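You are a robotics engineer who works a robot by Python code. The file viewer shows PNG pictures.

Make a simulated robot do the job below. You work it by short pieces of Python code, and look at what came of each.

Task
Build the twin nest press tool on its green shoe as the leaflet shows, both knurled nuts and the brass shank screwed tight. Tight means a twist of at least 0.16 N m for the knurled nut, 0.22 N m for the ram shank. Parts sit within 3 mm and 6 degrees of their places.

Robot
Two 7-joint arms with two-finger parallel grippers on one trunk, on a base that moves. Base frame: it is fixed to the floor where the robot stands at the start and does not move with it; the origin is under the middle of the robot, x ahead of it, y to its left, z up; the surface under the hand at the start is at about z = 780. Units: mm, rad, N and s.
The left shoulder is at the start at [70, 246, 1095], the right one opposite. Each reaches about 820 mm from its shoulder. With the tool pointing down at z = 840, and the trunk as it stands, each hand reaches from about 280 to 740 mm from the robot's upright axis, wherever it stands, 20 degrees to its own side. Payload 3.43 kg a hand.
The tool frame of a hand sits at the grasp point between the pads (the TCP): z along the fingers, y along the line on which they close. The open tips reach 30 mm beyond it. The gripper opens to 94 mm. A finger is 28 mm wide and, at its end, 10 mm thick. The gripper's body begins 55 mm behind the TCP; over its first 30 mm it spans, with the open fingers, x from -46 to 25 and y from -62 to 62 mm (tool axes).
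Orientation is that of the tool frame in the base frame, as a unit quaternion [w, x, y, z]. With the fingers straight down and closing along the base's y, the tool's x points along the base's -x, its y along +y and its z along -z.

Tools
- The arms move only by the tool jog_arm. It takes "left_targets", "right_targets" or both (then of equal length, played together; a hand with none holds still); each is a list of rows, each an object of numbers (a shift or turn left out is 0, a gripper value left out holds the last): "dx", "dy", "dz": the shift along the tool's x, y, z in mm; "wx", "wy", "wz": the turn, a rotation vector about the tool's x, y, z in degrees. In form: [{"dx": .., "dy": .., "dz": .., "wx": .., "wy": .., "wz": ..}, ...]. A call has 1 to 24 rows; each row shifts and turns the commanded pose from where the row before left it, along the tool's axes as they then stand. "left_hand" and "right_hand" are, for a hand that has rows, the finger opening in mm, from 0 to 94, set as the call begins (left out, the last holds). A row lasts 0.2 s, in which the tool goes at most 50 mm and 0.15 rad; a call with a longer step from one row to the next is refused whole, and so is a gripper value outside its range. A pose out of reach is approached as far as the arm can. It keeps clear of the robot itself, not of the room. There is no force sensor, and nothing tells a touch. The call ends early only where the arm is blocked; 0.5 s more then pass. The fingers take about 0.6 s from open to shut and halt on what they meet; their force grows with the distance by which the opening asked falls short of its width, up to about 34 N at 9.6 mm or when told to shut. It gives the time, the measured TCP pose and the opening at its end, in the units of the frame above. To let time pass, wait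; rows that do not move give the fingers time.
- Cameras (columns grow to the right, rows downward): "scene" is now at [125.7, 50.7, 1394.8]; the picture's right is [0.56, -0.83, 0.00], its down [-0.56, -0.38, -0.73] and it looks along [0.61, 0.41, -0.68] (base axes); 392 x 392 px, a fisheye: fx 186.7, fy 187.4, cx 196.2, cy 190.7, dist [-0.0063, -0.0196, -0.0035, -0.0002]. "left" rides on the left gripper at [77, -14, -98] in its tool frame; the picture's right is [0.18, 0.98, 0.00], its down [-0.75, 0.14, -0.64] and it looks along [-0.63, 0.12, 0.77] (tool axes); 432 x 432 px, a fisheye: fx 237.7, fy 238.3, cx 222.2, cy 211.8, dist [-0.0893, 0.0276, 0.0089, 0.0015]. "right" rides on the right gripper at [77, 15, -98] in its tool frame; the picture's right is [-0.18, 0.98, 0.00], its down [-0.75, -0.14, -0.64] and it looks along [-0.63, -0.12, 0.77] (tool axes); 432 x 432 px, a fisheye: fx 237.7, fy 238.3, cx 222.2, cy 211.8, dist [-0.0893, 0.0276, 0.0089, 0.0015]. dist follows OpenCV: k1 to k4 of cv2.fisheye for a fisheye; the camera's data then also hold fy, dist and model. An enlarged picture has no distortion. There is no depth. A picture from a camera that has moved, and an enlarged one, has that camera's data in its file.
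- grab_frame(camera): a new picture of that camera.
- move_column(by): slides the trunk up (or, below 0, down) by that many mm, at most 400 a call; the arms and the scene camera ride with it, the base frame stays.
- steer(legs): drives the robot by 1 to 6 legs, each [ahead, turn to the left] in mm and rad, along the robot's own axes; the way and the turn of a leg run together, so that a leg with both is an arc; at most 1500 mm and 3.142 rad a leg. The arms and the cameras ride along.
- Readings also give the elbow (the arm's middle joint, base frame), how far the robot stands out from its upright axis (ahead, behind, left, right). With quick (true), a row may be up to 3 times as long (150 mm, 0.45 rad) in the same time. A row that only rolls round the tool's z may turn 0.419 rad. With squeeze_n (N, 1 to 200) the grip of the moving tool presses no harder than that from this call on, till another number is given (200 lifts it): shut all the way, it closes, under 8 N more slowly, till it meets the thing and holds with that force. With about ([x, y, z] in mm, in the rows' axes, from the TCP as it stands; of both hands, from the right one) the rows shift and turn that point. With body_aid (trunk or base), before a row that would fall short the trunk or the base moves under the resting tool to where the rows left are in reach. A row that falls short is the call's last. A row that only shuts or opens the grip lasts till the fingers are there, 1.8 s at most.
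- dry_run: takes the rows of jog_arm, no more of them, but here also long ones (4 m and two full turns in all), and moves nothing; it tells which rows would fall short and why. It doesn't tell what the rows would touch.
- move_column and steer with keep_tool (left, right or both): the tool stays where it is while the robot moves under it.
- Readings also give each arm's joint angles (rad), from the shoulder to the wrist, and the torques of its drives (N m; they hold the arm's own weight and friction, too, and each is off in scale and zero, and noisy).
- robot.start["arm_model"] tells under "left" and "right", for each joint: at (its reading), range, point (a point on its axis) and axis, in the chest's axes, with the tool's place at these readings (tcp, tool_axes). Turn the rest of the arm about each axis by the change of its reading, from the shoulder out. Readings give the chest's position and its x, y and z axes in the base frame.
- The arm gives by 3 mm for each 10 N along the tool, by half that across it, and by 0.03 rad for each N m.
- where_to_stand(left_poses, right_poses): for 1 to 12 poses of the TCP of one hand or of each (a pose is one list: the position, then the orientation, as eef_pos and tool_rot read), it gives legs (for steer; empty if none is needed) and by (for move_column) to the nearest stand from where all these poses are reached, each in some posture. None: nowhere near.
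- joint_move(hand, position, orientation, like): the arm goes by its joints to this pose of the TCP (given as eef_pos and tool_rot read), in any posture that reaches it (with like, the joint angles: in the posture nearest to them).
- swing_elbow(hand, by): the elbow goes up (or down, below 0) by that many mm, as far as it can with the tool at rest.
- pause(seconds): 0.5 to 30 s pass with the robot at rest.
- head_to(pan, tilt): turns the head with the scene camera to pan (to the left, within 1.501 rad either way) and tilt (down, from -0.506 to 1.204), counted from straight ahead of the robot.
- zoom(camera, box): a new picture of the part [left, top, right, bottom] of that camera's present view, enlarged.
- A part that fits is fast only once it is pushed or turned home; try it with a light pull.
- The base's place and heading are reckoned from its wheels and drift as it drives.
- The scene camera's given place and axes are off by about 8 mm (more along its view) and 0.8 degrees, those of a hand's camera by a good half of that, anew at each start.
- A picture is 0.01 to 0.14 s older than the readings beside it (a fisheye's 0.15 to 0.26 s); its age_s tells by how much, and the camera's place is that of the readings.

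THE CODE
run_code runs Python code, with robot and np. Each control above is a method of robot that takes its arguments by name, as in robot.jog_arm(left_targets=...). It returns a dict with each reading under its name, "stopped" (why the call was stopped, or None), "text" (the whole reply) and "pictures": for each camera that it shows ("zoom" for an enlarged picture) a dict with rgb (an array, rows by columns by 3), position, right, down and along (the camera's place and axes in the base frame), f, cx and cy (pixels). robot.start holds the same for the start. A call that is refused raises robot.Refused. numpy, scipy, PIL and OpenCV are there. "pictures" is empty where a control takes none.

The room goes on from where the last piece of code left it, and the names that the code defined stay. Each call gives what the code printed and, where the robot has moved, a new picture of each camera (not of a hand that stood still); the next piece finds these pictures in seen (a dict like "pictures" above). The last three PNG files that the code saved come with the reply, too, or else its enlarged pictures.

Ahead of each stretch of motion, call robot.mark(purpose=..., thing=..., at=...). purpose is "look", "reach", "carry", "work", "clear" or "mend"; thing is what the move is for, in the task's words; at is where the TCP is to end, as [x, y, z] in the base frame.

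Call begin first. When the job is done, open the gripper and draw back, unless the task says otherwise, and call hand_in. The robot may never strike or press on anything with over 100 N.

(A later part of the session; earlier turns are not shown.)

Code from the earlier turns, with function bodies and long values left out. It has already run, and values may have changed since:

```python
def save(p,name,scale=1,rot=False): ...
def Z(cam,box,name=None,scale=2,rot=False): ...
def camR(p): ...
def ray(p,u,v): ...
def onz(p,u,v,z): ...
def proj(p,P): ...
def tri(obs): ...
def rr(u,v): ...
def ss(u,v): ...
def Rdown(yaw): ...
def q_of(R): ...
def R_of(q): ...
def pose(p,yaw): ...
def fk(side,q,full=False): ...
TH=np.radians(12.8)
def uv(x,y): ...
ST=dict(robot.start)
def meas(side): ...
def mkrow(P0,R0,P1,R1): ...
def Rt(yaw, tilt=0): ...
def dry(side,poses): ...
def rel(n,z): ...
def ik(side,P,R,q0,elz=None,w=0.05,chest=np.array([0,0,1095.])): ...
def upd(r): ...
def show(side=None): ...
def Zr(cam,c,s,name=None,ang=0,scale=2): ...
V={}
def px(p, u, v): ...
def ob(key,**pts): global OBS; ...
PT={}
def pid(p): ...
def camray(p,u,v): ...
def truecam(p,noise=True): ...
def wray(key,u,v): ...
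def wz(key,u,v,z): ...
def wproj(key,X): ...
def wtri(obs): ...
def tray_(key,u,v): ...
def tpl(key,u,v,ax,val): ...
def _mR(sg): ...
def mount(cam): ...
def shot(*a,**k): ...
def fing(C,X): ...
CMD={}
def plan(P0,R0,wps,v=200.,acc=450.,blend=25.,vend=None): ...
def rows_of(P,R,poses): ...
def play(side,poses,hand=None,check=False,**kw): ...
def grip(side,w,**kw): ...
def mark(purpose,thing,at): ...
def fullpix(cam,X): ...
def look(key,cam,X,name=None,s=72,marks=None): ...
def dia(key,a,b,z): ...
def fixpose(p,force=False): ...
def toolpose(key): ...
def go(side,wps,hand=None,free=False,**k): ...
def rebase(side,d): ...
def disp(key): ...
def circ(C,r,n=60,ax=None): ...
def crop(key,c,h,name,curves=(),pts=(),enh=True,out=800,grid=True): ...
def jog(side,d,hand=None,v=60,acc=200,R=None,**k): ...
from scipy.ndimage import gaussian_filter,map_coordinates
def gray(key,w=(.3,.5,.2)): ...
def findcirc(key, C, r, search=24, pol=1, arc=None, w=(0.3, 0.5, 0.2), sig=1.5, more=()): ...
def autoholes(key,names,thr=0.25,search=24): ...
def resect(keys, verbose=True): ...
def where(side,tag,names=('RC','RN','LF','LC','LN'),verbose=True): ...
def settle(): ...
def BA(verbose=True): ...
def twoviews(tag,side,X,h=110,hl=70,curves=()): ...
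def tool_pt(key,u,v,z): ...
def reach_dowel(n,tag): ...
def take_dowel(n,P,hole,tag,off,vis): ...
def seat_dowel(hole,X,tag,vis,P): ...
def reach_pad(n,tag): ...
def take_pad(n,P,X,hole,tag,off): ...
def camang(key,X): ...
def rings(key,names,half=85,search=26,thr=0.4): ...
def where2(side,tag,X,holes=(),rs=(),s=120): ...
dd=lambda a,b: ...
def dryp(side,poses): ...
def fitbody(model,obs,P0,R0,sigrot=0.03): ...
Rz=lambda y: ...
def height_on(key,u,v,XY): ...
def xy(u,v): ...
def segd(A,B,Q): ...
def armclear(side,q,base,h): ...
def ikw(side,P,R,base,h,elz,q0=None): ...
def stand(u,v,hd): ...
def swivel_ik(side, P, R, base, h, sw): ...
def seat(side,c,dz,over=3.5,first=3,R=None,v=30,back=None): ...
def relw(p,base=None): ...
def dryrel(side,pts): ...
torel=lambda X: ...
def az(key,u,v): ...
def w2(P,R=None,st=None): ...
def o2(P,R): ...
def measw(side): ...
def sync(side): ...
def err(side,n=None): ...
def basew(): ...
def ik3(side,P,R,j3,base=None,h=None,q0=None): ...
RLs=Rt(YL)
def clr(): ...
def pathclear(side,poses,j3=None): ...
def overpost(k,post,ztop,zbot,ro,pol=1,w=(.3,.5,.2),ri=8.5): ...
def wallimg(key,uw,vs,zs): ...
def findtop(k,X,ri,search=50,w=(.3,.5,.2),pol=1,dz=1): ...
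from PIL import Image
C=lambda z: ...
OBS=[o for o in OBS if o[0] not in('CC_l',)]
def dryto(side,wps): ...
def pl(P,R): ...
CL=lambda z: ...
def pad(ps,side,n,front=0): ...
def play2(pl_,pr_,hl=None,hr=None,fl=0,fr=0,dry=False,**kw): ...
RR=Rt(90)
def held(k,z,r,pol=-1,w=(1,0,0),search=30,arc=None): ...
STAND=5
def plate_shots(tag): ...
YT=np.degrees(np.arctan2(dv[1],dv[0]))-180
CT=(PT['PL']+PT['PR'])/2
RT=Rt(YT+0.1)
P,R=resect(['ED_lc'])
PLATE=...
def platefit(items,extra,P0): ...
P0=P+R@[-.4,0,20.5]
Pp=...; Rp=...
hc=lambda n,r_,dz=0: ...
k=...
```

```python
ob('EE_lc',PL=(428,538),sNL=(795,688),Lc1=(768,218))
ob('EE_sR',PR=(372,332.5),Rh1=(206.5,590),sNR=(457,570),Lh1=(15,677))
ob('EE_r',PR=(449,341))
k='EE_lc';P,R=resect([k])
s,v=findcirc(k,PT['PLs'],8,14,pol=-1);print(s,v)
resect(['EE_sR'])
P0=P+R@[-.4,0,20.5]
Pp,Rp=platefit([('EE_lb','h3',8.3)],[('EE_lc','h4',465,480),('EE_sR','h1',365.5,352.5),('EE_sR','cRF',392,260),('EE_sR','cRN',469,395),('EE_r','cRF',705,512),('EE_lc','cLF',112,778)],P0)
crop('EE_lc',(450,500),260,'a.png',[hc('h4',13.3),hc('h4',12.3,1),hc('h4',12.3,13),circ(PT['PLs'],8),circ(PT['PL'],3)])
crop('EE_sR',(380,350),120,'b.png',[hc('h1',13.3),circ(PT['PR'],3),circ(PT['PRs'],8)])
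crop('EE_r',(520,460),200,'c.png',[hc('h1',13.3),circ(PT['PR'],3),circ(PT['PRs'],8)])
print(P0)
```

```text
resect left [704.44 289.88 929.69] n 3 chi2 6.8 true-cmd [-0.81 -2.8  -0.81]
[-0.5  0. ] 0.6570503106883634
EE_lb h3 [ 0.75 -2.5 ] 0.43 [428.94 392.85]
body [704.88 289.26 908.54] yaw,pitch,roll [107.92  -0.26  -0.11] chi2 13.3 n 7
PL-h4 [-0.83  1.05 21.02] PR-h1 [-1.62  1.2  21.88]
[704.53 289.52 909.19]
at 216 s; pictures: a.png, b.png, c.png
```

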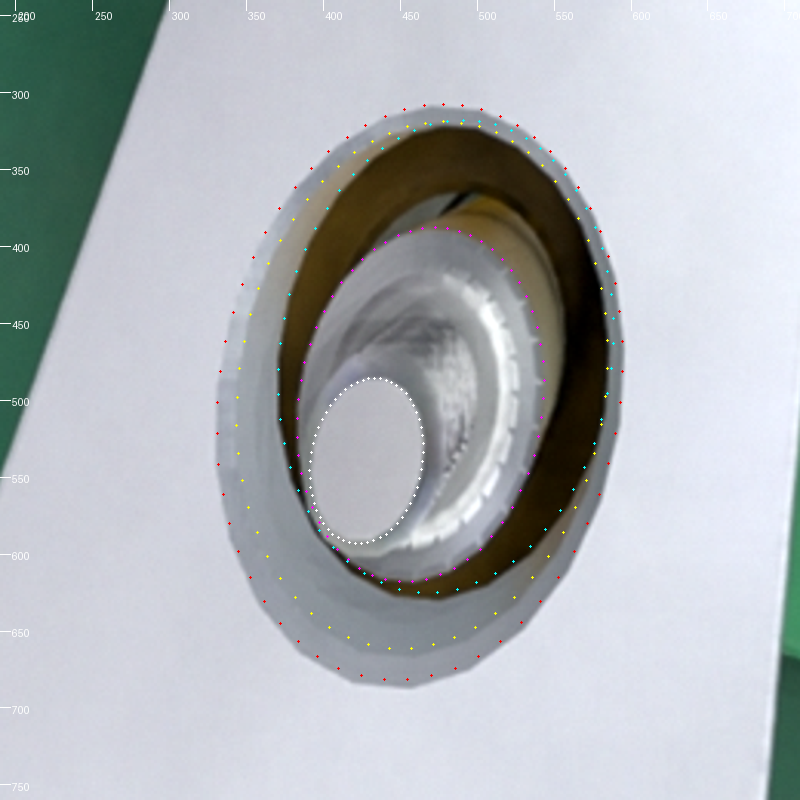

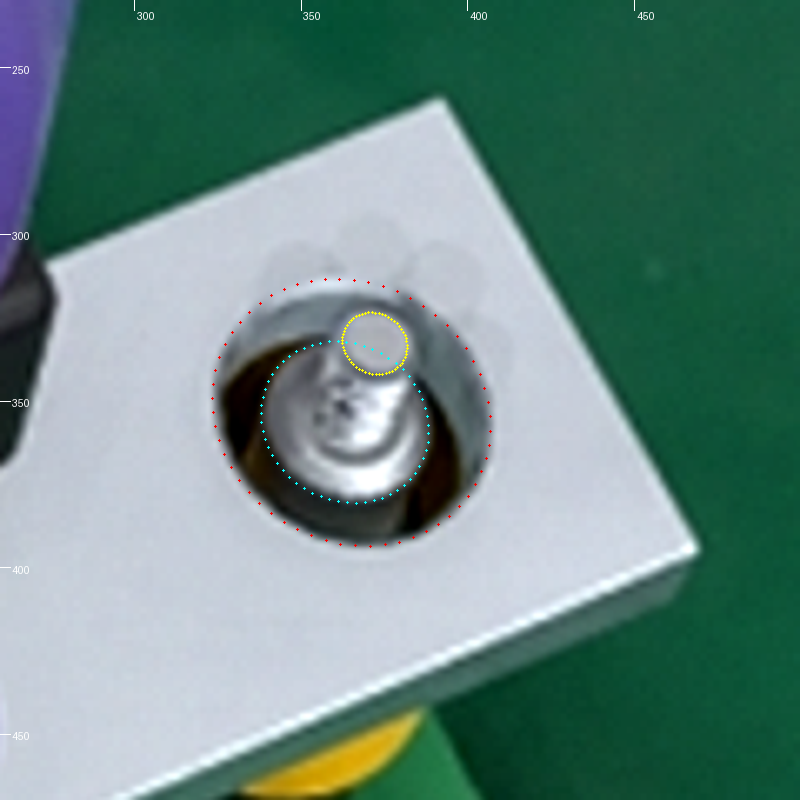

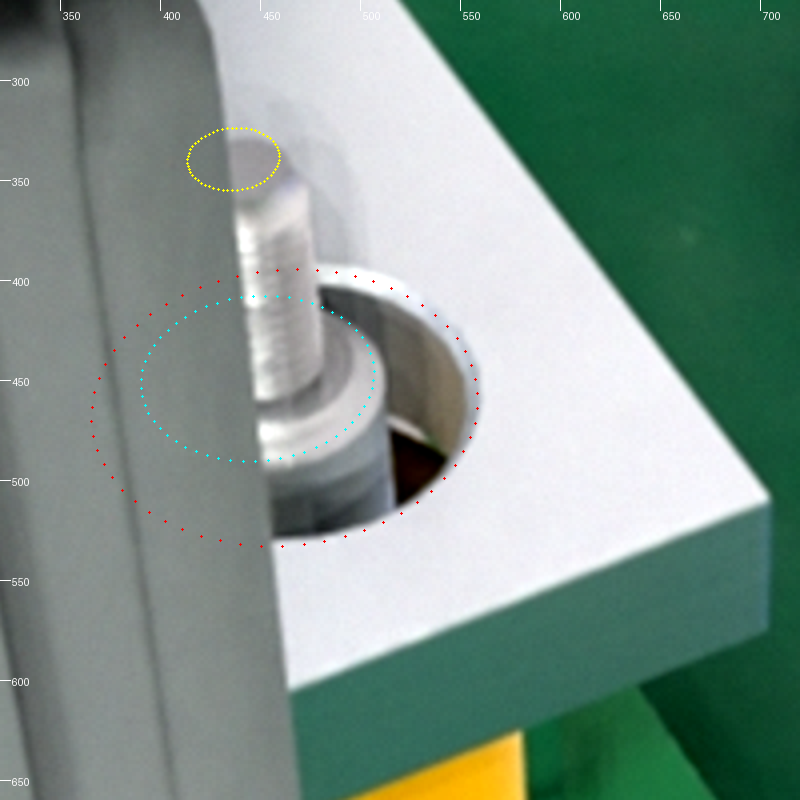

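```python
OBS=[o for o in OBS if not(o[0]=='EE_r')]
RT2=Rz(-0.15)@RT
P0=CMD['left'][0].copy()
play('left',[(P0+[-1.0,0.8,-1.5],RT2),(P0+[-1.0,0.8,-3.5],RT2),(P0+[-1.0,0.8,-4.8],RT2),(P0+[-1.0,0.8,-4.8],RT2)]);err('left')
Xs=plate_shots('EF_l')
look('EF_r','right',np.r_[PT['PR'][:2],910],'b.png',s=90)
look('EF_sR','scene',np.r_[PT['PR'][:2],910],'c.png',s=65)
save(V['EF_lc'],'a.png',2,True)
```

```text
left rows None at [703.7  288.66 925.2 ] meas-cmd [-0.56 -4.82 -0.5 ] rot [0.   0.   0.29] w 49.9 t 216.8
at 217 s; pictures: scene, left, b.png, c.png, a.png
```

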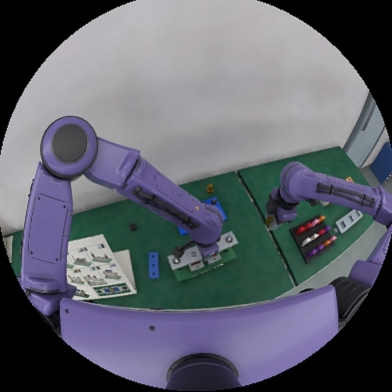

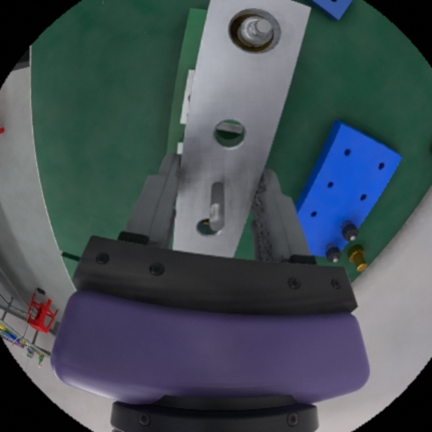

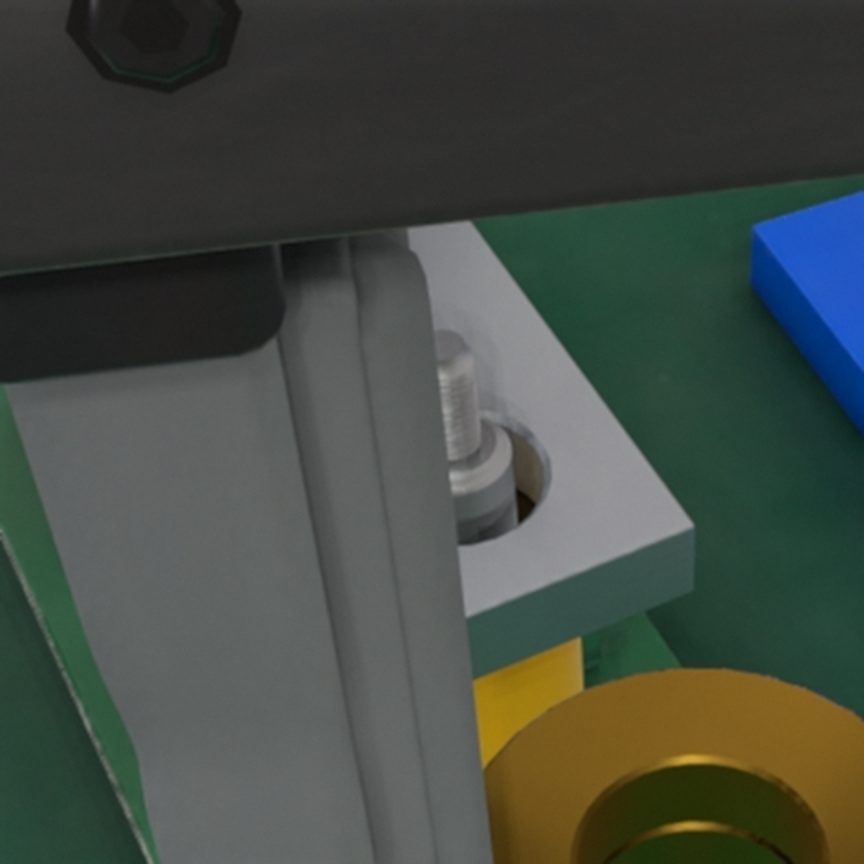

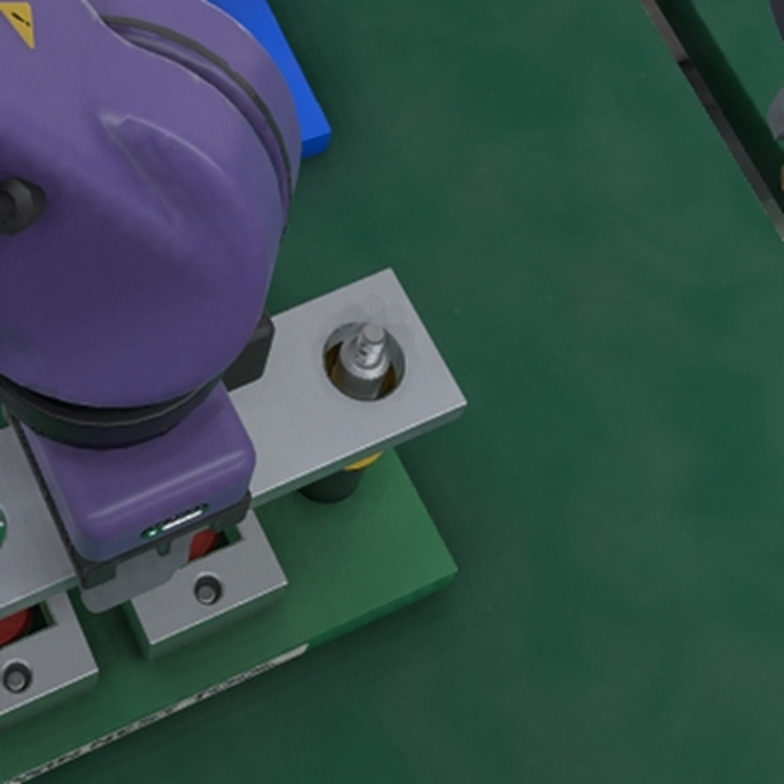

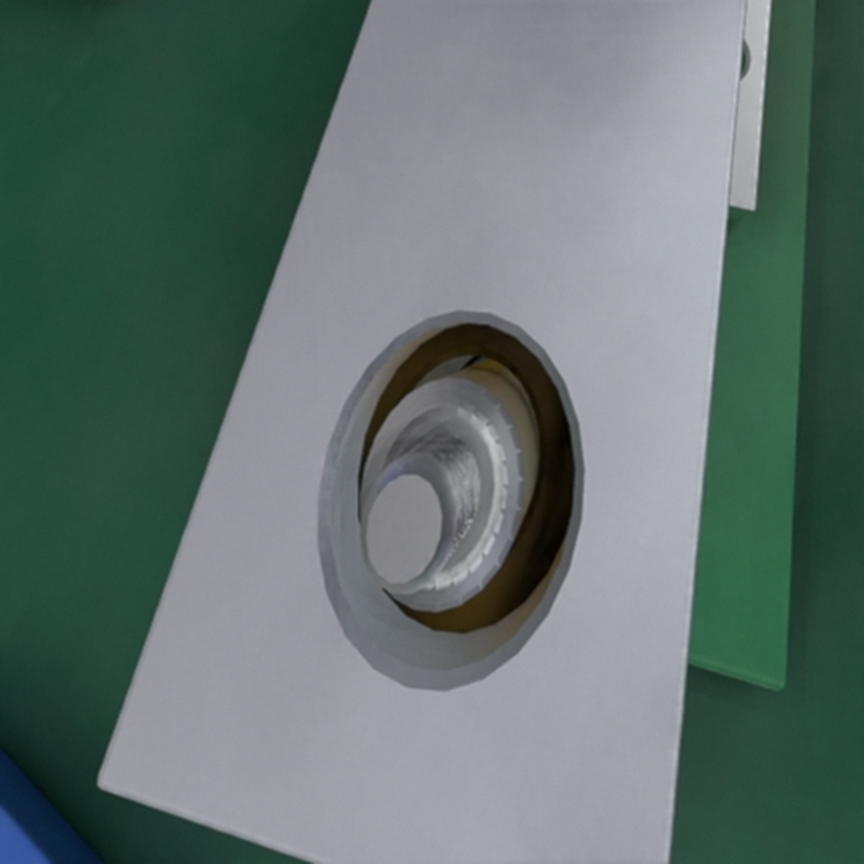

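```python
ob('EF_lc',PL=(404,529),sNL=(785,686),Lc1=(757,210))
ob('EF_sR',PR=(373,332.5),Rh1=(207.5,590),sNR=(458,570),Lh1=(16,677))
k='EF_lc';P,R=resect([k]);resect(['EF_sR'])
P0=P+R@[-.4,0,20.5]
Pp,Rp=platefit([('EF_lb','h3',8.3)],[('EF_lc','h4',453,483),('EF_sR','h1',364,361),('EF_sR','cRF',390,268),('EF_sR','cRN',466,403),('EF_r','cRF',694,524),('EF_lc','cLF',98,781)],P0)
crop('EF_lc',(450,500),260,'a.png',[hc('h4',13.3),hc('h4',12.3,1),hc('h4',12.3,13),circ(PT['PLs'],8),circ(PT['PL'],3)])
crop('EF_sR',(380,350),120,'b.png',[hc('h1',13.3),circ(PT['PR'],3),circ(PT['PRs'],8)])
print(P0)
```

```text
resect left [703.4  290.67 925.86] n 3 chi2 11.4 true-cmd [-0.86 -2.81  0.16]
EF_lb h3 [ 0.5  -2.75] 0.48 [416.03 377.69]
body [703.74 290.07 905.03] yaw,pitch,roll [107.79   0.    -0.27] chi2 15.5 n 7
PL-h4 [ 0.11  0.17 24.98] PR-h1 [-0.28  0.46 24.94]
[703.49 290.32 905.36]
at 217 s; pictures: a.png, b.png
```

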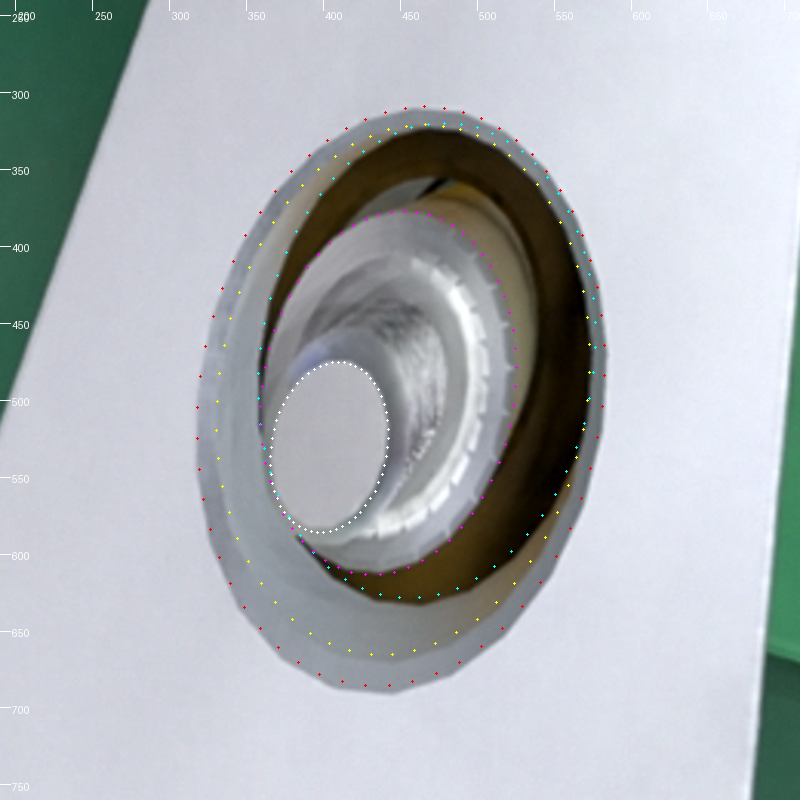

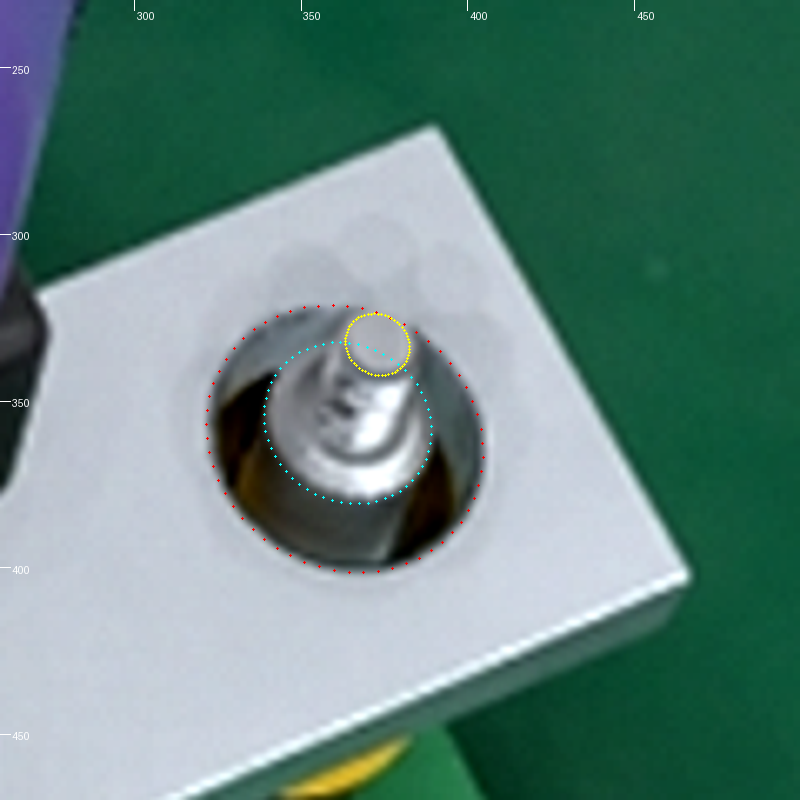

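```python
def full(cam):
    g=robot.grab_frame(camera=cam)['pictures'][cam];q=dict(g);q.update(cam=cam,stand=STAND)
    acc=q['rgb'].astype(float)
    for i in range(3): acc+=robot.grab_frame(camera=cam)['pictures'][cam]['rgb']
    q['img']=acc/4;q['o'],q['R']=truecam(q,False);return q
def fproj(q,X):
    c=(X-q['o'])@q['R'];r=np.hypot(c[...,0],c[...,1]);th=np.arctan2(r,c[...,2]);k=q['dist']
    td=th*(1+k[0]*th**2+k[1]*th**4+k[2]*th**6+k[3]*th**8);return np.stack([q['cx']+q['f']*td*c[...,0]/r,q['cy']+q['fy']*td*c[...,1]/r],-1)
FW_={c:full(c) for c in ['scene','left','right']}
def wallimg(q,u,vs,zs):
    vv,zz=np.meshgrid(vs,zs);X=np.stack([u*np.cos(TH)-vv*np.sin(TH),u*np.sin(TH)+vv*np.cos(TH),zz],-1);p=fproj(q,X)
    return np.stack([map_coordinates(q['img'][...,i],[p[...,1],p[...,0]],order=1) for i in range(3)],-1)
vs=np.arange(800,-600,-3.);zs=np.arange(1250,750,-3.)
ims=[wallimg(FW_[c],1150,vs,zs) for c in FW_]
def en(a):
    g=a.mean(2);m=np.median(g[g>90]);return np.clip((g/m-1)*600+128,0,255)
Image.fromarray(np.vstack([en(a) for a in ims]).astype(np.uint8)).resize((934,1002)).save('a.png')
```

```text
at 217 s; pictures: a.png
```

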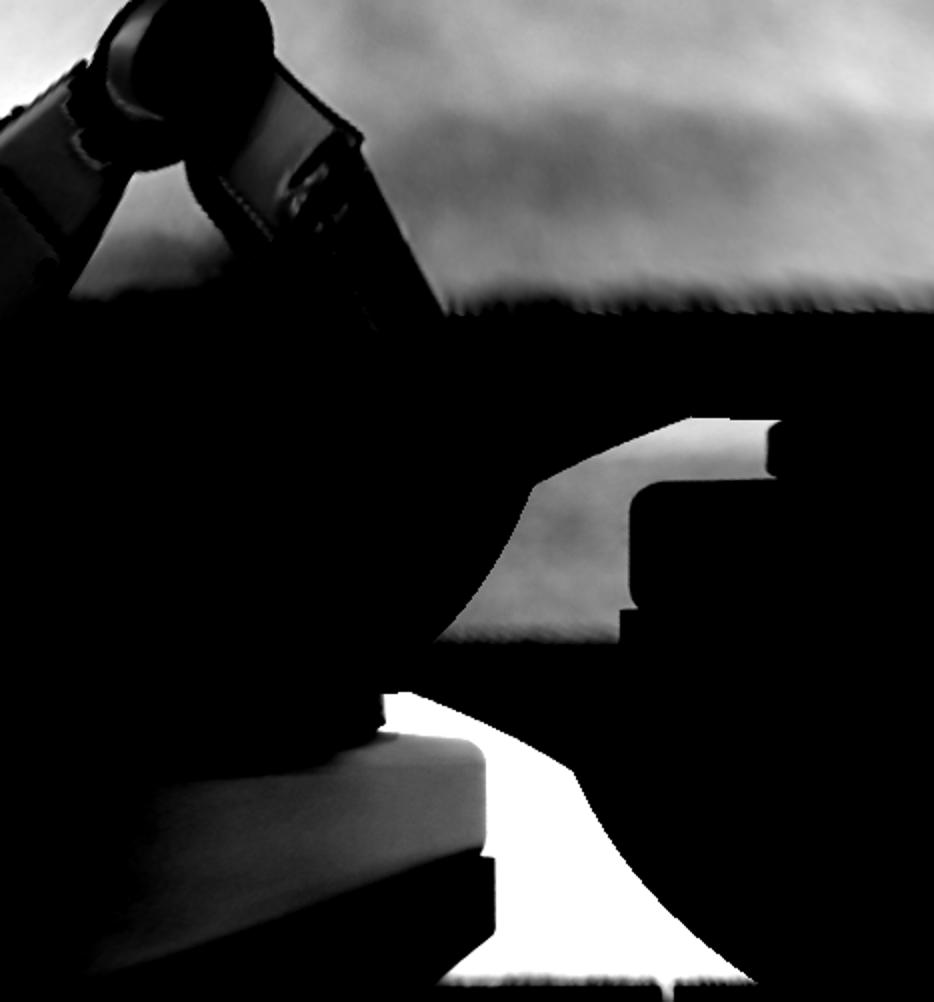

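```python
from scipy.ndimage import binary_erosion
def wallmask(q,u,vs,zs,a):
    g=a.mean(2);sat=(a.max(2)-a.min(2))/np.maximum(g,1)
    m=(g>q['thr'])&(sat<0.12);m&=(zs[:,None]>850);return binary_erosion(m,iterations=5)
for c in FW_:
    a=wallimg(FW_[c],1150,vs,zs);g=a.mean(2);print(c,np.percentile(g,[50,80,90,97]))
FW_['scene']['thr']=120;FW_['left']['thr']=105;FW_['right']['thr']=115
def bp(g,m,s1=2.,s2=12.):
    g=np.log(g+1);w=m.astype(float)
    return gaussian_filter(g*w,s1)/(gaussian_filter(w,s1)+1e-6)-gaussian_filter(g*w,s2)/(gaussian_filter(w,s2)+1e-6)
for pair in [('scene','left'),('scene','right'),('left','right')]:
    out=[]
    for u in range(1120,1215,5):
        A=[wallimg(FW_[c],u,vs,zs) for c in pair];m=wallmask(FW_[pair[0]],u,vs,zs,A[0])&wallmask(FW_[pair[1]],u,vs,zs,A[1])
        B=[bp(a.mean(2),m,1.5,7) for a in A];m2=binary_erosion(m,iterations=4)
        out.append((u,round(float(np.corrcoef(B[0][m2],B[1][m2])[0,1]),2)) if m2.sum()>50 else (u,None))
    print(pair,m2.sum(),out)
```

```text
scene [149.04 163.13 166.36 173.99]
left [  0.    78.98 132.33 153.55]
right [ 45.31  93.78 154.21 165.72]
('scene', 'left') 3846 [(1120, 0.28), (1125, 0.38), (1130, 0.47), (1135, 0.55), (1140, 0.62), (1145, 0.69), (1150, 0.73), (1155, 0.77), (1160, 0.79), (1165, 0.79), (1170, 0.78), (1175, 0.76), (1180, 0.72), (1185, 0.66), (1190, 0.6), (1195, 0.52), (1200, 0.44), (1205, 0.36), (1210, 0.27)]
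('scene', 'right') 3838 [(1120, 0.38), (1125, 0.37), (1130, 0.39), (1135, 0.42), (1140, 0.45), (1145, 0.5), (1150, 0.53), (1155, 0.56), (1160, 0.57), (1165, 0.56), (1170, 0.53), (1175, 0.49), (1180, 0.43), (1185, 0.37), (1190, 0.3), (1195, 0.24), (1200, 0.19), (1205, 0.15), (1210, 0.12)]
('left', 'right') 1282 [(1120, 0.34), (1125, 0.36), (1130, 0.39), (1135, 0.42), (1140, 0.42), (1145, 0.44), (1150, 0.45), (1155, 0.46), (1160, 0.47), (1165, 0.47), (1170, 0.47), (1175, 0.45), (1180, 0.44), (1185, 0.42), (1190, 0.41), (1195, 0.41), (1200, 0.41), (1205, 0.4), (1210, 0.4)]
at 217 s; pictures: none, as the robot has not moved
```

```python
Pw=measw('left')[0]+[0,0,190]
look('EF_sw','scene',Pw,None,s=80)
o,Rc=truecam(V['EF_sw']);d=(Pw-o)/np.linalg.norm(Pw-o);a1=np.cross(d,[0,0,1]);a1/=np.linalg.norm(a1);a2=np.cross(a1,d)
t=np.linspace(0,2*np.pi,90);sph=lambda r:Pw+r*(np.outer(np.cos(t),a1)+np.outer(np.sin(t),a2))
crop('EF_sw',(392,392),392,'a.png',[sph(40),sph(50),sph(60),sph(70)],pts=[Pw],enh=False)
BF=PT['bF'].copy();q0=np.array(ST['left_joint angles'])
for j3 in [0.5,0.9]:
  for z in [823,845,900]:
    q,er=ik3('left',np.r_[BF[:2],z],RLs,j3,None,None,q0);print(j3,z,q,round(er,1),armclear('left',q,basew(),ST['chest position'][2]))
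```

```text
0.5 823 [ 1.5   0.04  0.5   0.73 -0.39 -1.03 -0.56] 0.0 {'fore': 103, 'wrist': 245, 'cam': 243, 'elbow': array([ 746.,  564., 1209.])}
0.5 845 [ 1.58  0.06  0.5   0.83 -0.4  -1.03 -0.54] 0.0 {'fore': 121, 'wrist': 244, 'cam': 235, 'elbow': array([ 749.,  571., 1231.])}
0.5 900 [ 1.75  0.1   0.5   0.99 -0.39 -1.05 -0.49] 0.0 {'fore': 160, 'wrist': 244, 'cam': 223, 'elbow': array([ 749.,  582., 1279.])}
0.9 823 [ 1.4   0.16  0.9   0.73 -0.81 -1.16 -0.41] 0.0 {'fore': 81, 'wrist': 245, 'cam': 243, 'elbow': array([ 742.,  591., 1187.])}
0.9 845 [ 1.46  0.2   0.9   0.83 -0.82 -1.18 -0.37] 0.0 {'fore': 97, 'wrist': 244, 'cam': 235, 'elbow': array([ 745.,  602., 1205.])}
0.9 900 [ 1.6   0.27  0.9   0.99 -0.8  -1.24 -0.29] 0.0 {'fore': 134, 'wrist': 244, 'cam': 223, 'elbow': array([ 747.,  622., 1245.])}
at 217 s; pictures: a.png
```

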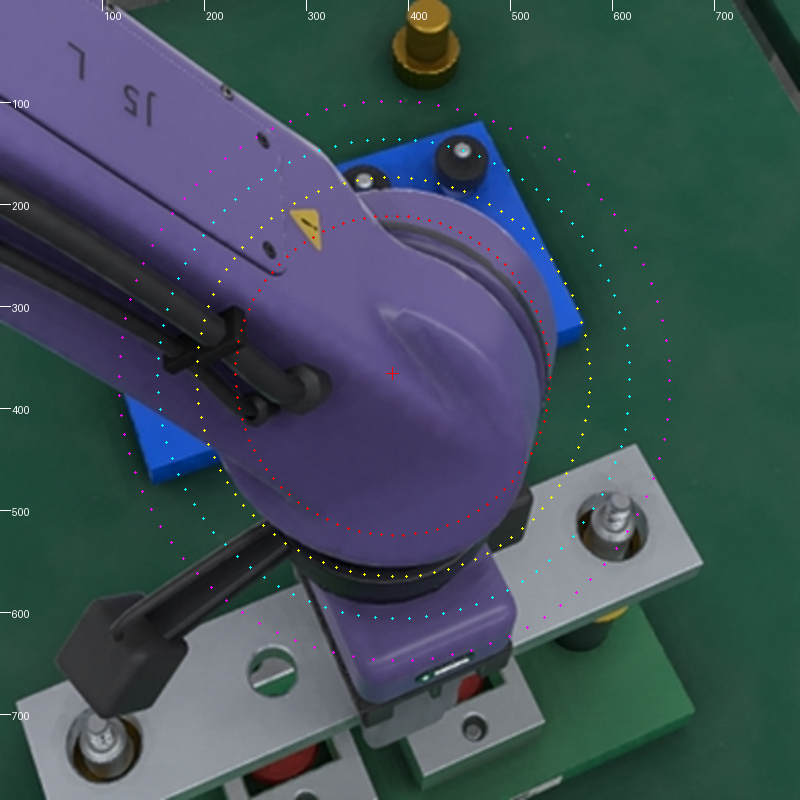

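```python
P0=CMD['left'][0].copy();H=np.r_[BF[:2],845.]+[1,2,0]
pL=plan(*CMD['left'],[(P0+[0,0,68],RLs,15),(np.array([880,420,965.]),RLs,90),(H+[-22,-6,30],RLs,25),(H,RLs)],230,450)
HR=np.r_[PT['PR'][:2],978.]
pR=plan(*CMD['right'],[(HR+[1,-25,10],RR,20),(HR,RR)],150,300)
t=play2(pL+[(H-[0,0,23],RLs)],pR+[(HR-[0,0,45],RR)],fl=2,fr=8,dry=True);print(t,len(pL),len(pR));assert 'every row' in t[0]
mark('carry','brass bush',np.r_[PT['PR'][:2],935])
play2(pL,pR,hl=66,fl=2,fr=8);settle();clr()
look('EG_r','right',np.r_[PT['PR'][:2],935],'a.png',s=110)
look('EG_r2','right',[PT['sNR'],PT['sFR']],'b.png',s=130)
look('EG_s','scene',np.r_[CT[:2],905],'c.png',s=100)
for k in ['EG_r','EG_r2']: print(k,{n:np.round(wproj(k,PT[n])).tolist() for n in ['PR','sNR','sFR','Rc2','Rc3']})
```

```text
('every row is in reach', 17) 13 8
left rows 16 at [1000.79  471.83  845.6 ] meas-cmd [-2.59  0.38  0.6 ] rot [-0.03  0.16  0.15] w 65.7 t 220.7
right rows 16 at [733.32 194.36 977.9 ] meas-cmd [-0.08 -2.86 -0.1 ] rot [-0.08  0.08  0.46] w 32.7 t 220.7
q [ 1.48  0.19  0.84  0.83 -0.76 -1.16 -0.39] {'fore': 100, 'wrist': 244, 'cam': 236, 'elbow': array([ 746.,  600., 1208.])} [746.8, 599.7, 1209.7]
EG_r {'PR': [423.0, 422.0], 'sNR': [175.0, 1193.0], 'sFR': [786.0, 833.0], 'Rc2': [84.0, 675.0], 'Rc3': [516.0, 464.0]}
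EG_r2 {'PR': [371.0, -20.0], 'sNR': [221.0, 447.0], 'sFR': [591.0, 229.0], 'Rc2': [166.0, 133.0], 'Rc3': [427.0, 6.0]}
at 221 s; pictures: scene, right, left, a.png, b.png, c.png
```

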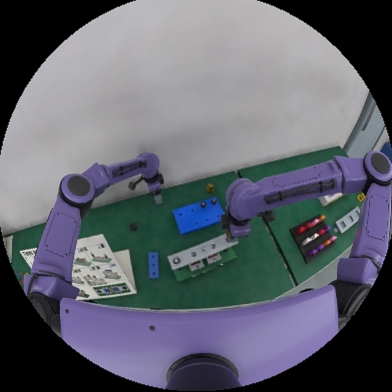

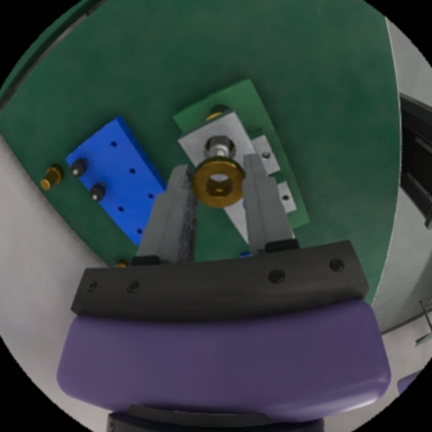

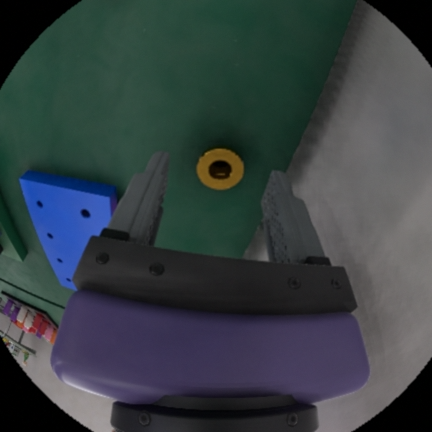

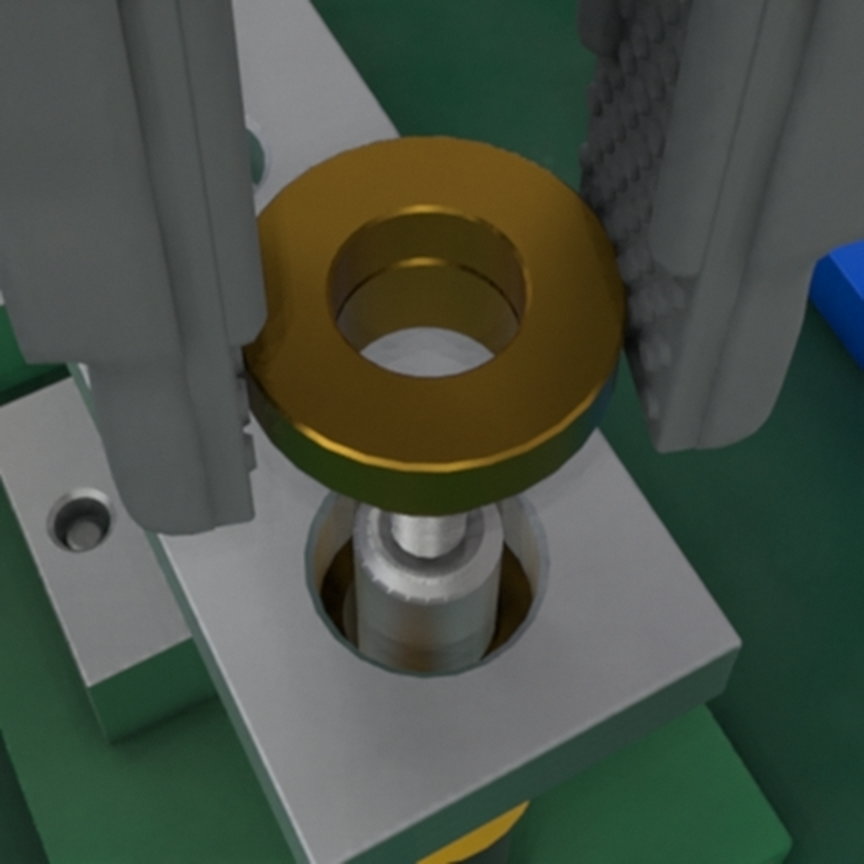

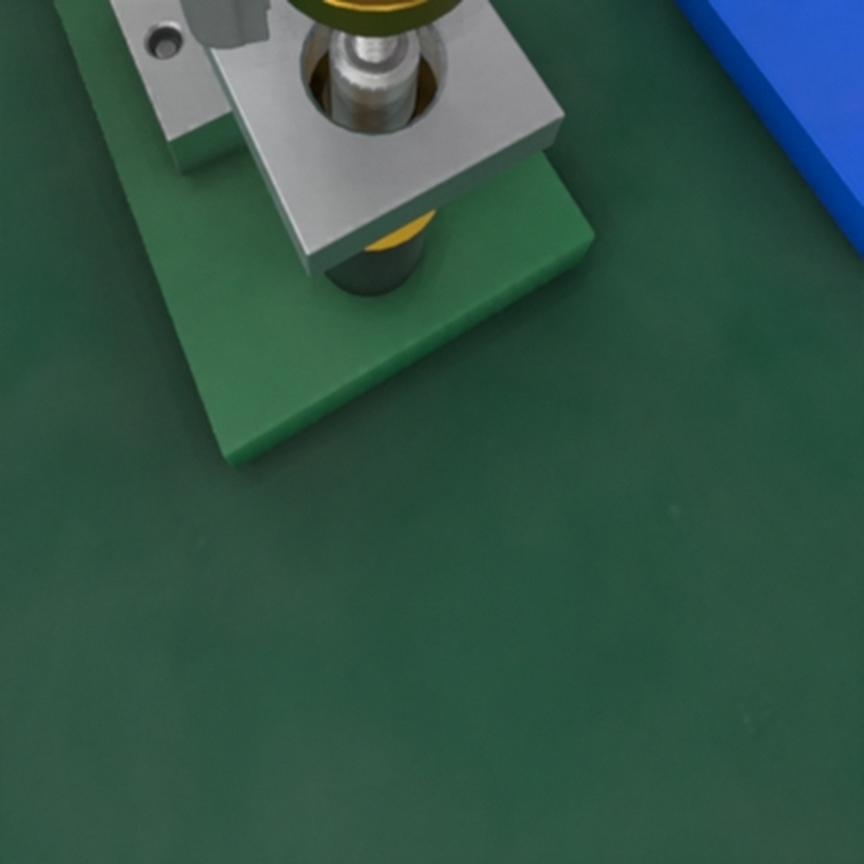

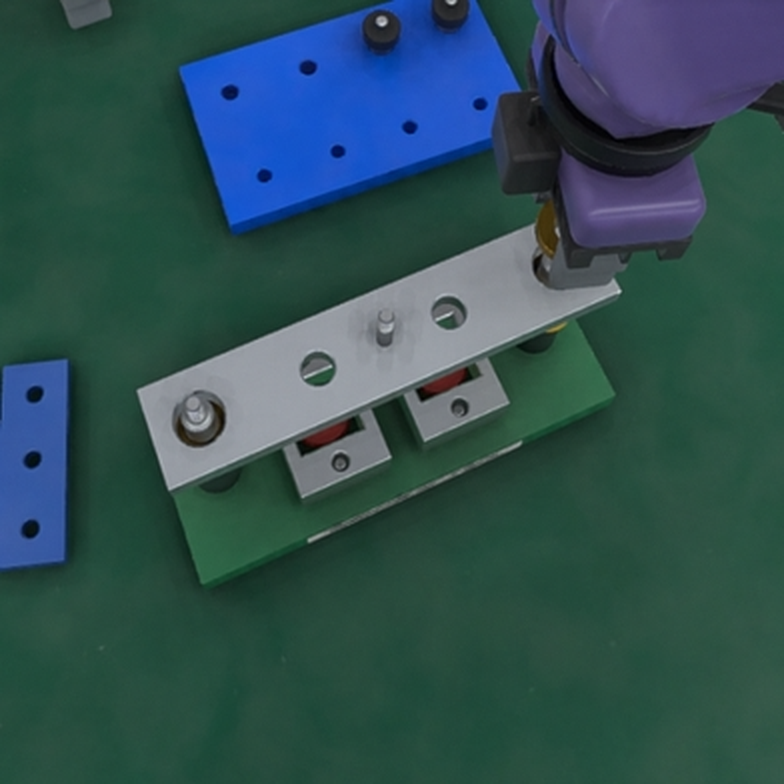

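```python
ob('EG_r2',sNR=(225,455),sFR=(594,235),Rc2=(168,139),Rh1=(164,41))
k='EG_r';P,R=resect([k]);a=camang(k,PT['PRs'])
s,v=findcirc(k,PT['PRs'],8,14,pol=-1,arc=(a-80,a+80));print('post',s,v);ob(k,PRs=tuple(wproj(k,PT['PRs'])+s));P,R=resect([k])
for z in [21.5,22.5,23.5]: print(z,held(k,z,17)[:2])
eb,v,Xb=held(k,22.4,17);print('post - bush',PT['PR']-Xb)
s,v=findcirc(k,np.r_[PT['PR'][:2],905],13.3,10,pol=1,arc=(a-110,a+110));Xh=wz(k,*(wproj(k,np.r_[PT['PR'][:2],905])+s),905);print('hole-post',Xh-PT['PR'],v)
crop(k,(430,420),300,'a.png',[circ(Xb,17),circ(PT['PRs'],8),circ(Xh,13.3),circ(Xb-[0,0,20],8.3),circ(Xb-[0,0,8],17)])
look('EG_l','left',BF,None,s=110);e,Xn=findtop('EG_l',BF,8.3,w=(.6,.4,0))
s,v=findcirc('EG_l',np.r_[Xn[:2],798.7],17,20,pol=-1,w=(1,0,0));e,Xn=tool_pt('EG_l',*(wproj('EG_l',np.r_[Xn[:2],798.7])+s),798.7);print(e,Xn,v)
crop('EG_l',(432,420),300,'b.png',[circ(Xn,17),circ(Xn-[0,0,8],17)])
```

```text
resect right [732.83 195.83 979.09] n 4 chi2 9.3 true-cmd [-0.58 -1.39  1.09]
post [1.5  0.75] 0.5280876483172176
resect right [732.71 195.91 979.09] n 5 chi2 9.9 true-cmd [-0.69 -1.3   1.09]
21.5 (array([-0.23,  0.39, 21.5 ]), np.float64(0.383228253195403))
22.5 (array([-0.82,  0.21, 22.5 ]), np.float64(0.3618432191113458))
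23.5 (array([-1.3 , -0.03, 23.5 ]), np.float64(0.33553086008911875))
post - bush [  0.96   0.5  -26.72]
hole-post [ -0.32  -0.83 -24.97] 0.5293490294341151
found [-16.75  -1.5 ] 0.86 in tool [-2.09  1.73 44.18] at [1003.91  470.11  800.7 ]
[-2.54  1.89 46.18] [1004.21  469.72  798.7 ] 0.9256670388670251
at 221 s; pictures: a.png, b.png
```

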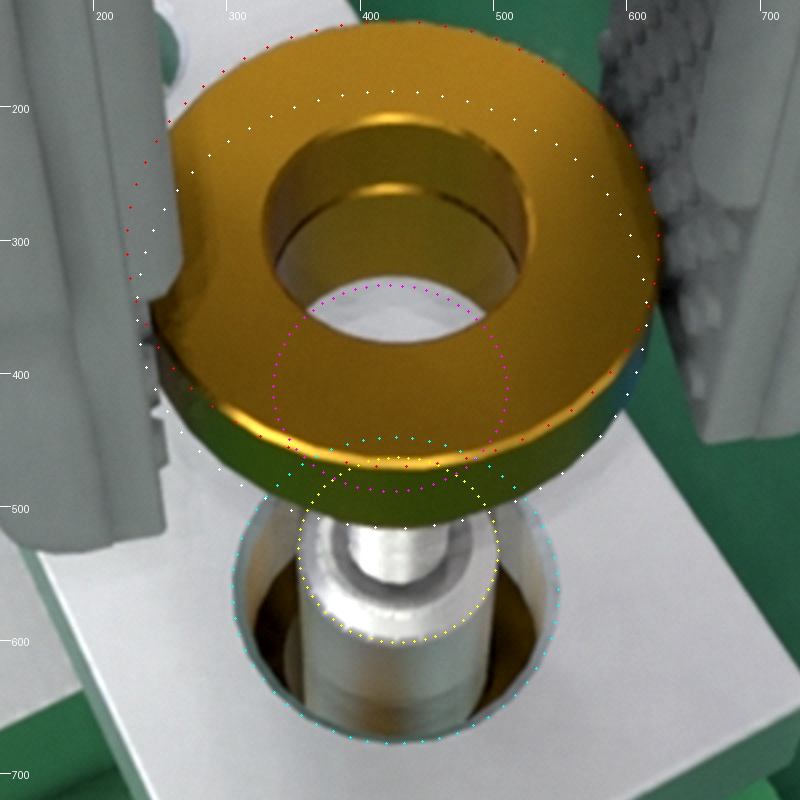

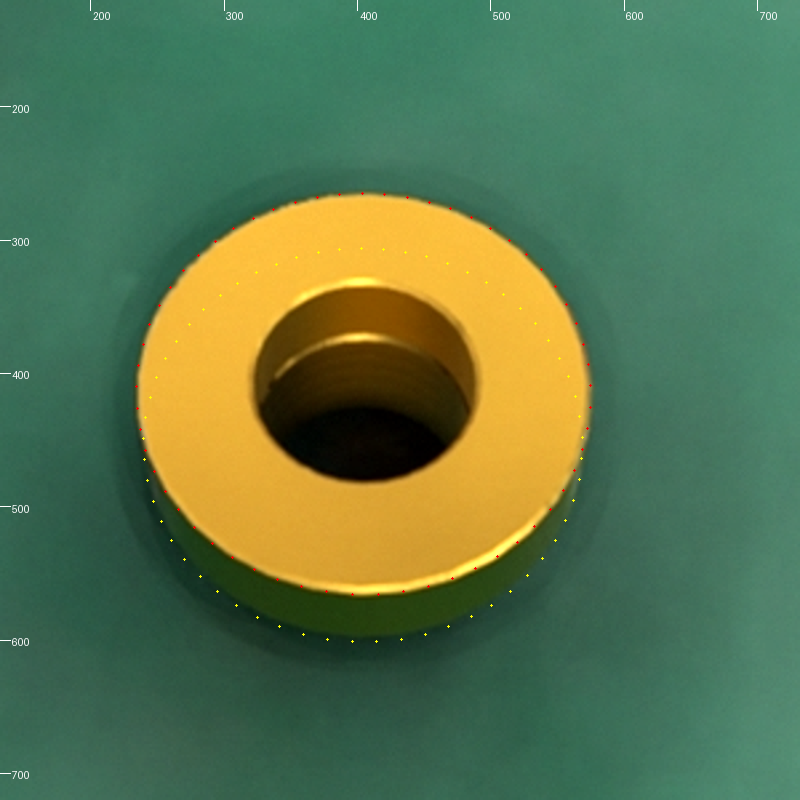

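```python
P0=CMD['right'][0].copy()
pR=plan(P0,RR,[(P0+[0.9,0.5,-4],RR,2),(P0+[0.9,0.5,-44.5],RR)],35,150);pR+=[pR[-1]]
PL0=CMD['left'][0].copy();d=RLs@np.array([e[0],e[1],23.2])
pL=plan(PL0,RLs,[(PL0+d,RLs)],60,200)
play2(pL,pR);grip('left',0)
look('EH_r','right',np.r_[PT['PR'][:2],912],'a.png',s=110)
look('EH_s','scene',np.r_[PT['PR'][:2],912],'b.png',s=65)
look('EH_l','left',BF,'c.png',s=110)
```

```text
left rows 9 at [1004.22  468.26  822.3 ] meas-cmd [-1.74 -1.36  0.5 ] rot [-0.07 -0.09  0.15] w 65.7 t 223.2
right rows 9 at [734.41 196.46 935.9 ] meas-cmd [ 0.11 -1.25  2.4 ] rot [0.   0.   0.46] w 32.7 t 223.2
left rows None at [1003.82  468.15  822.1 ] meas-cmd [-2.14 -1.46  0.3 ] rot [0.   0.   0.15] w 32.9 t 224.3
at 224 s; pictures: scene, right, left, a.png, b.png, c.png
```

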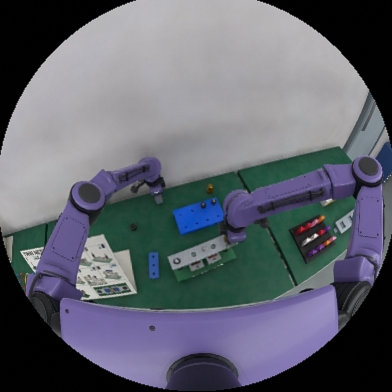

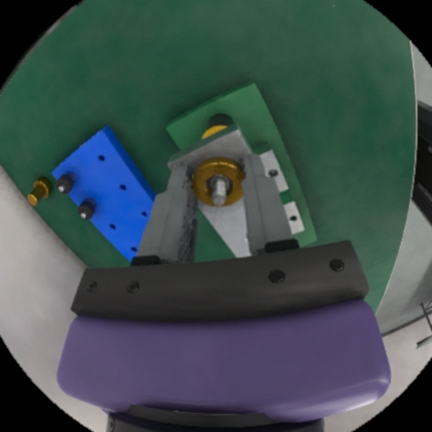

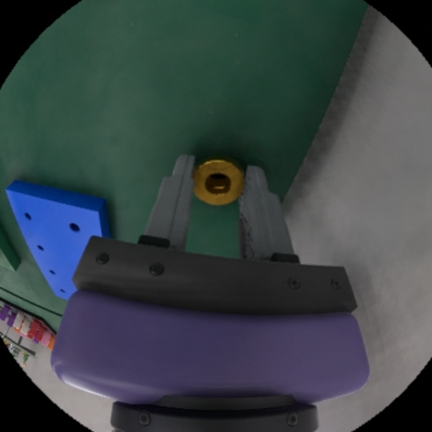

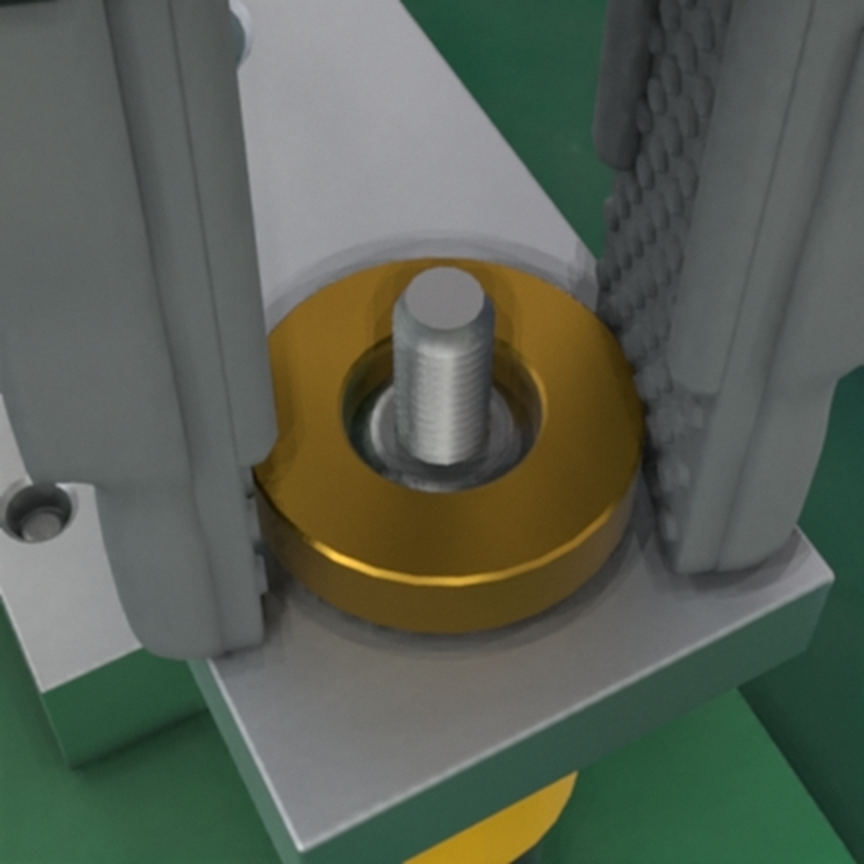

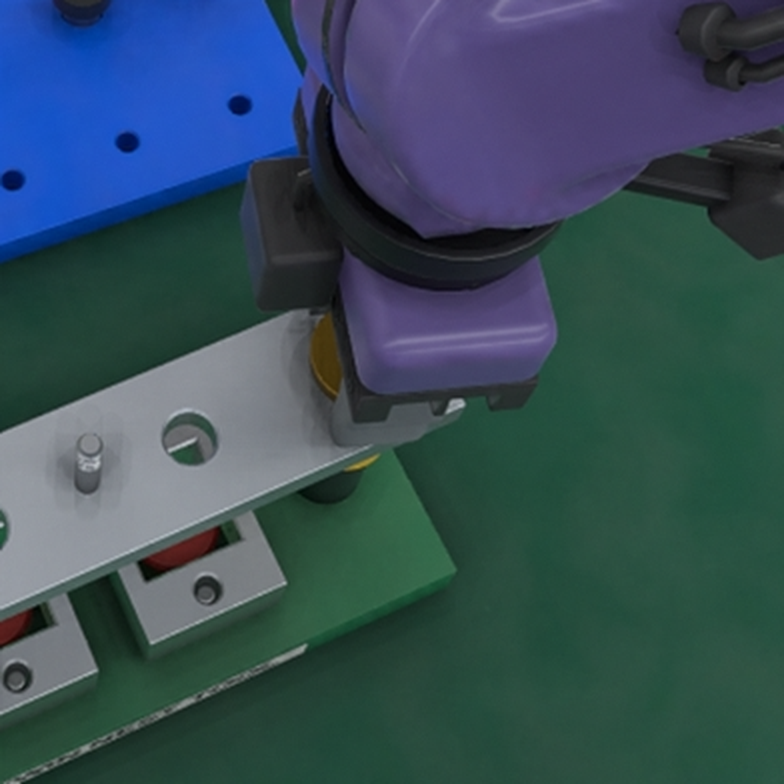

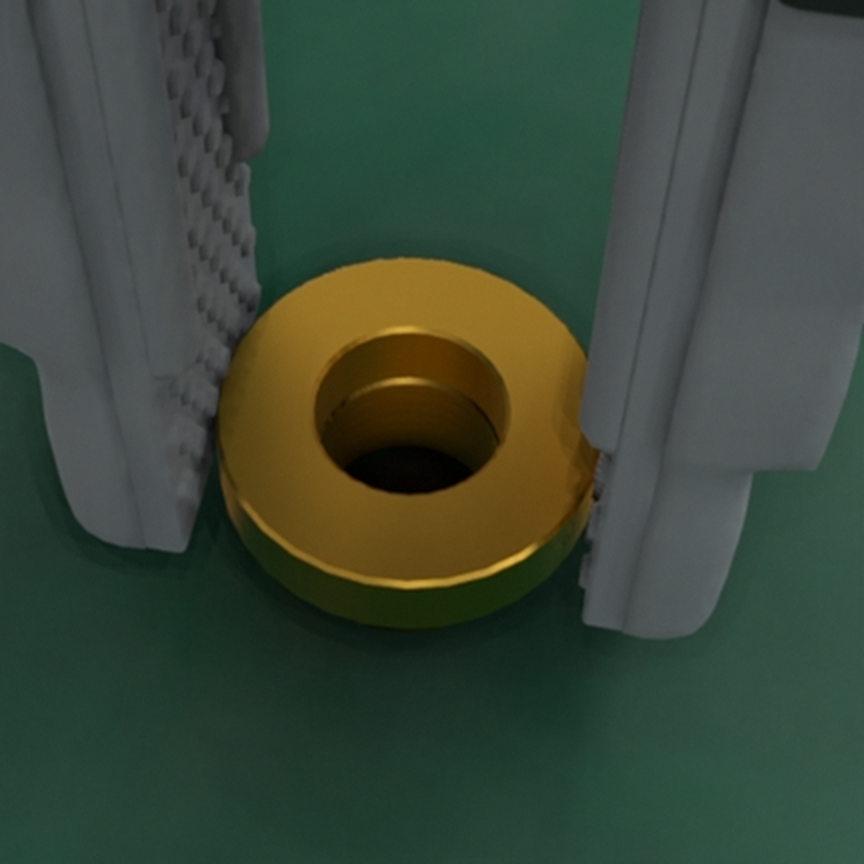

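```python
k='EH_r';ob(k,PR=(445,297),Rh1=(37,512),Rc2=(45,692));P,R=resect([k])
eb,v,Xb=held(k,22.4,17);print(eb,v,Xb,Xb-PT['PR'])
Pp,Rp=np.r_[CT[:2],905.],Rz(YT+180)
cs=[Pp+Rp@np.array(PLATE[n],float) for n in ['cRF','cRN']]
print([wproj(k,c_) for c_ in cs],[wz(k,*q,905)-c_ for q,c_ in zip([(833,576),(303,850)],cs)])
crop(k,(440,560),300,'a.png',[circ(Xb,17),circ(np.r_[PT['PR'][:2],905],17),circ(np.r_[PT['PR'][:2],913],17)],pts=cs)
for z in [21.5,22.5,23.5,24.5]: print(z,held('EH_l',z,17)[:2])
```

```text
resect right [733.25 196.59 936.95] n 3 chi2 14.6 true-cmd [-1.05 -1.12  3.45]
[ 2.97  0.95 22.4 ] 0.17139915738104325 [732.3  193.66 914.55] [ -1.11  -3.56 -15.42]
[array([833.77, 572.97]), array([307.61, 842.48])] [array([-0.16, -0.26,  0.  ]), array([-0.42, -0.5 ,  0.  ])]
21.5 (array([ 1.16, -0.21, 21.5 ]), np.float64(0.5558777680920872))
22.5 (array([ 0.57, -0.02, 22.5 ]), np.float64(0.5851857399617667))
23.5 (array([-0.06,  0.08, 23.5 ]), np.float64(0.5988058475731323))
24.5 (array([-0.71,  0.04, 24.5 ]), np.float64(0.6176463230400877))
at 224 s; pictures: a.png
```

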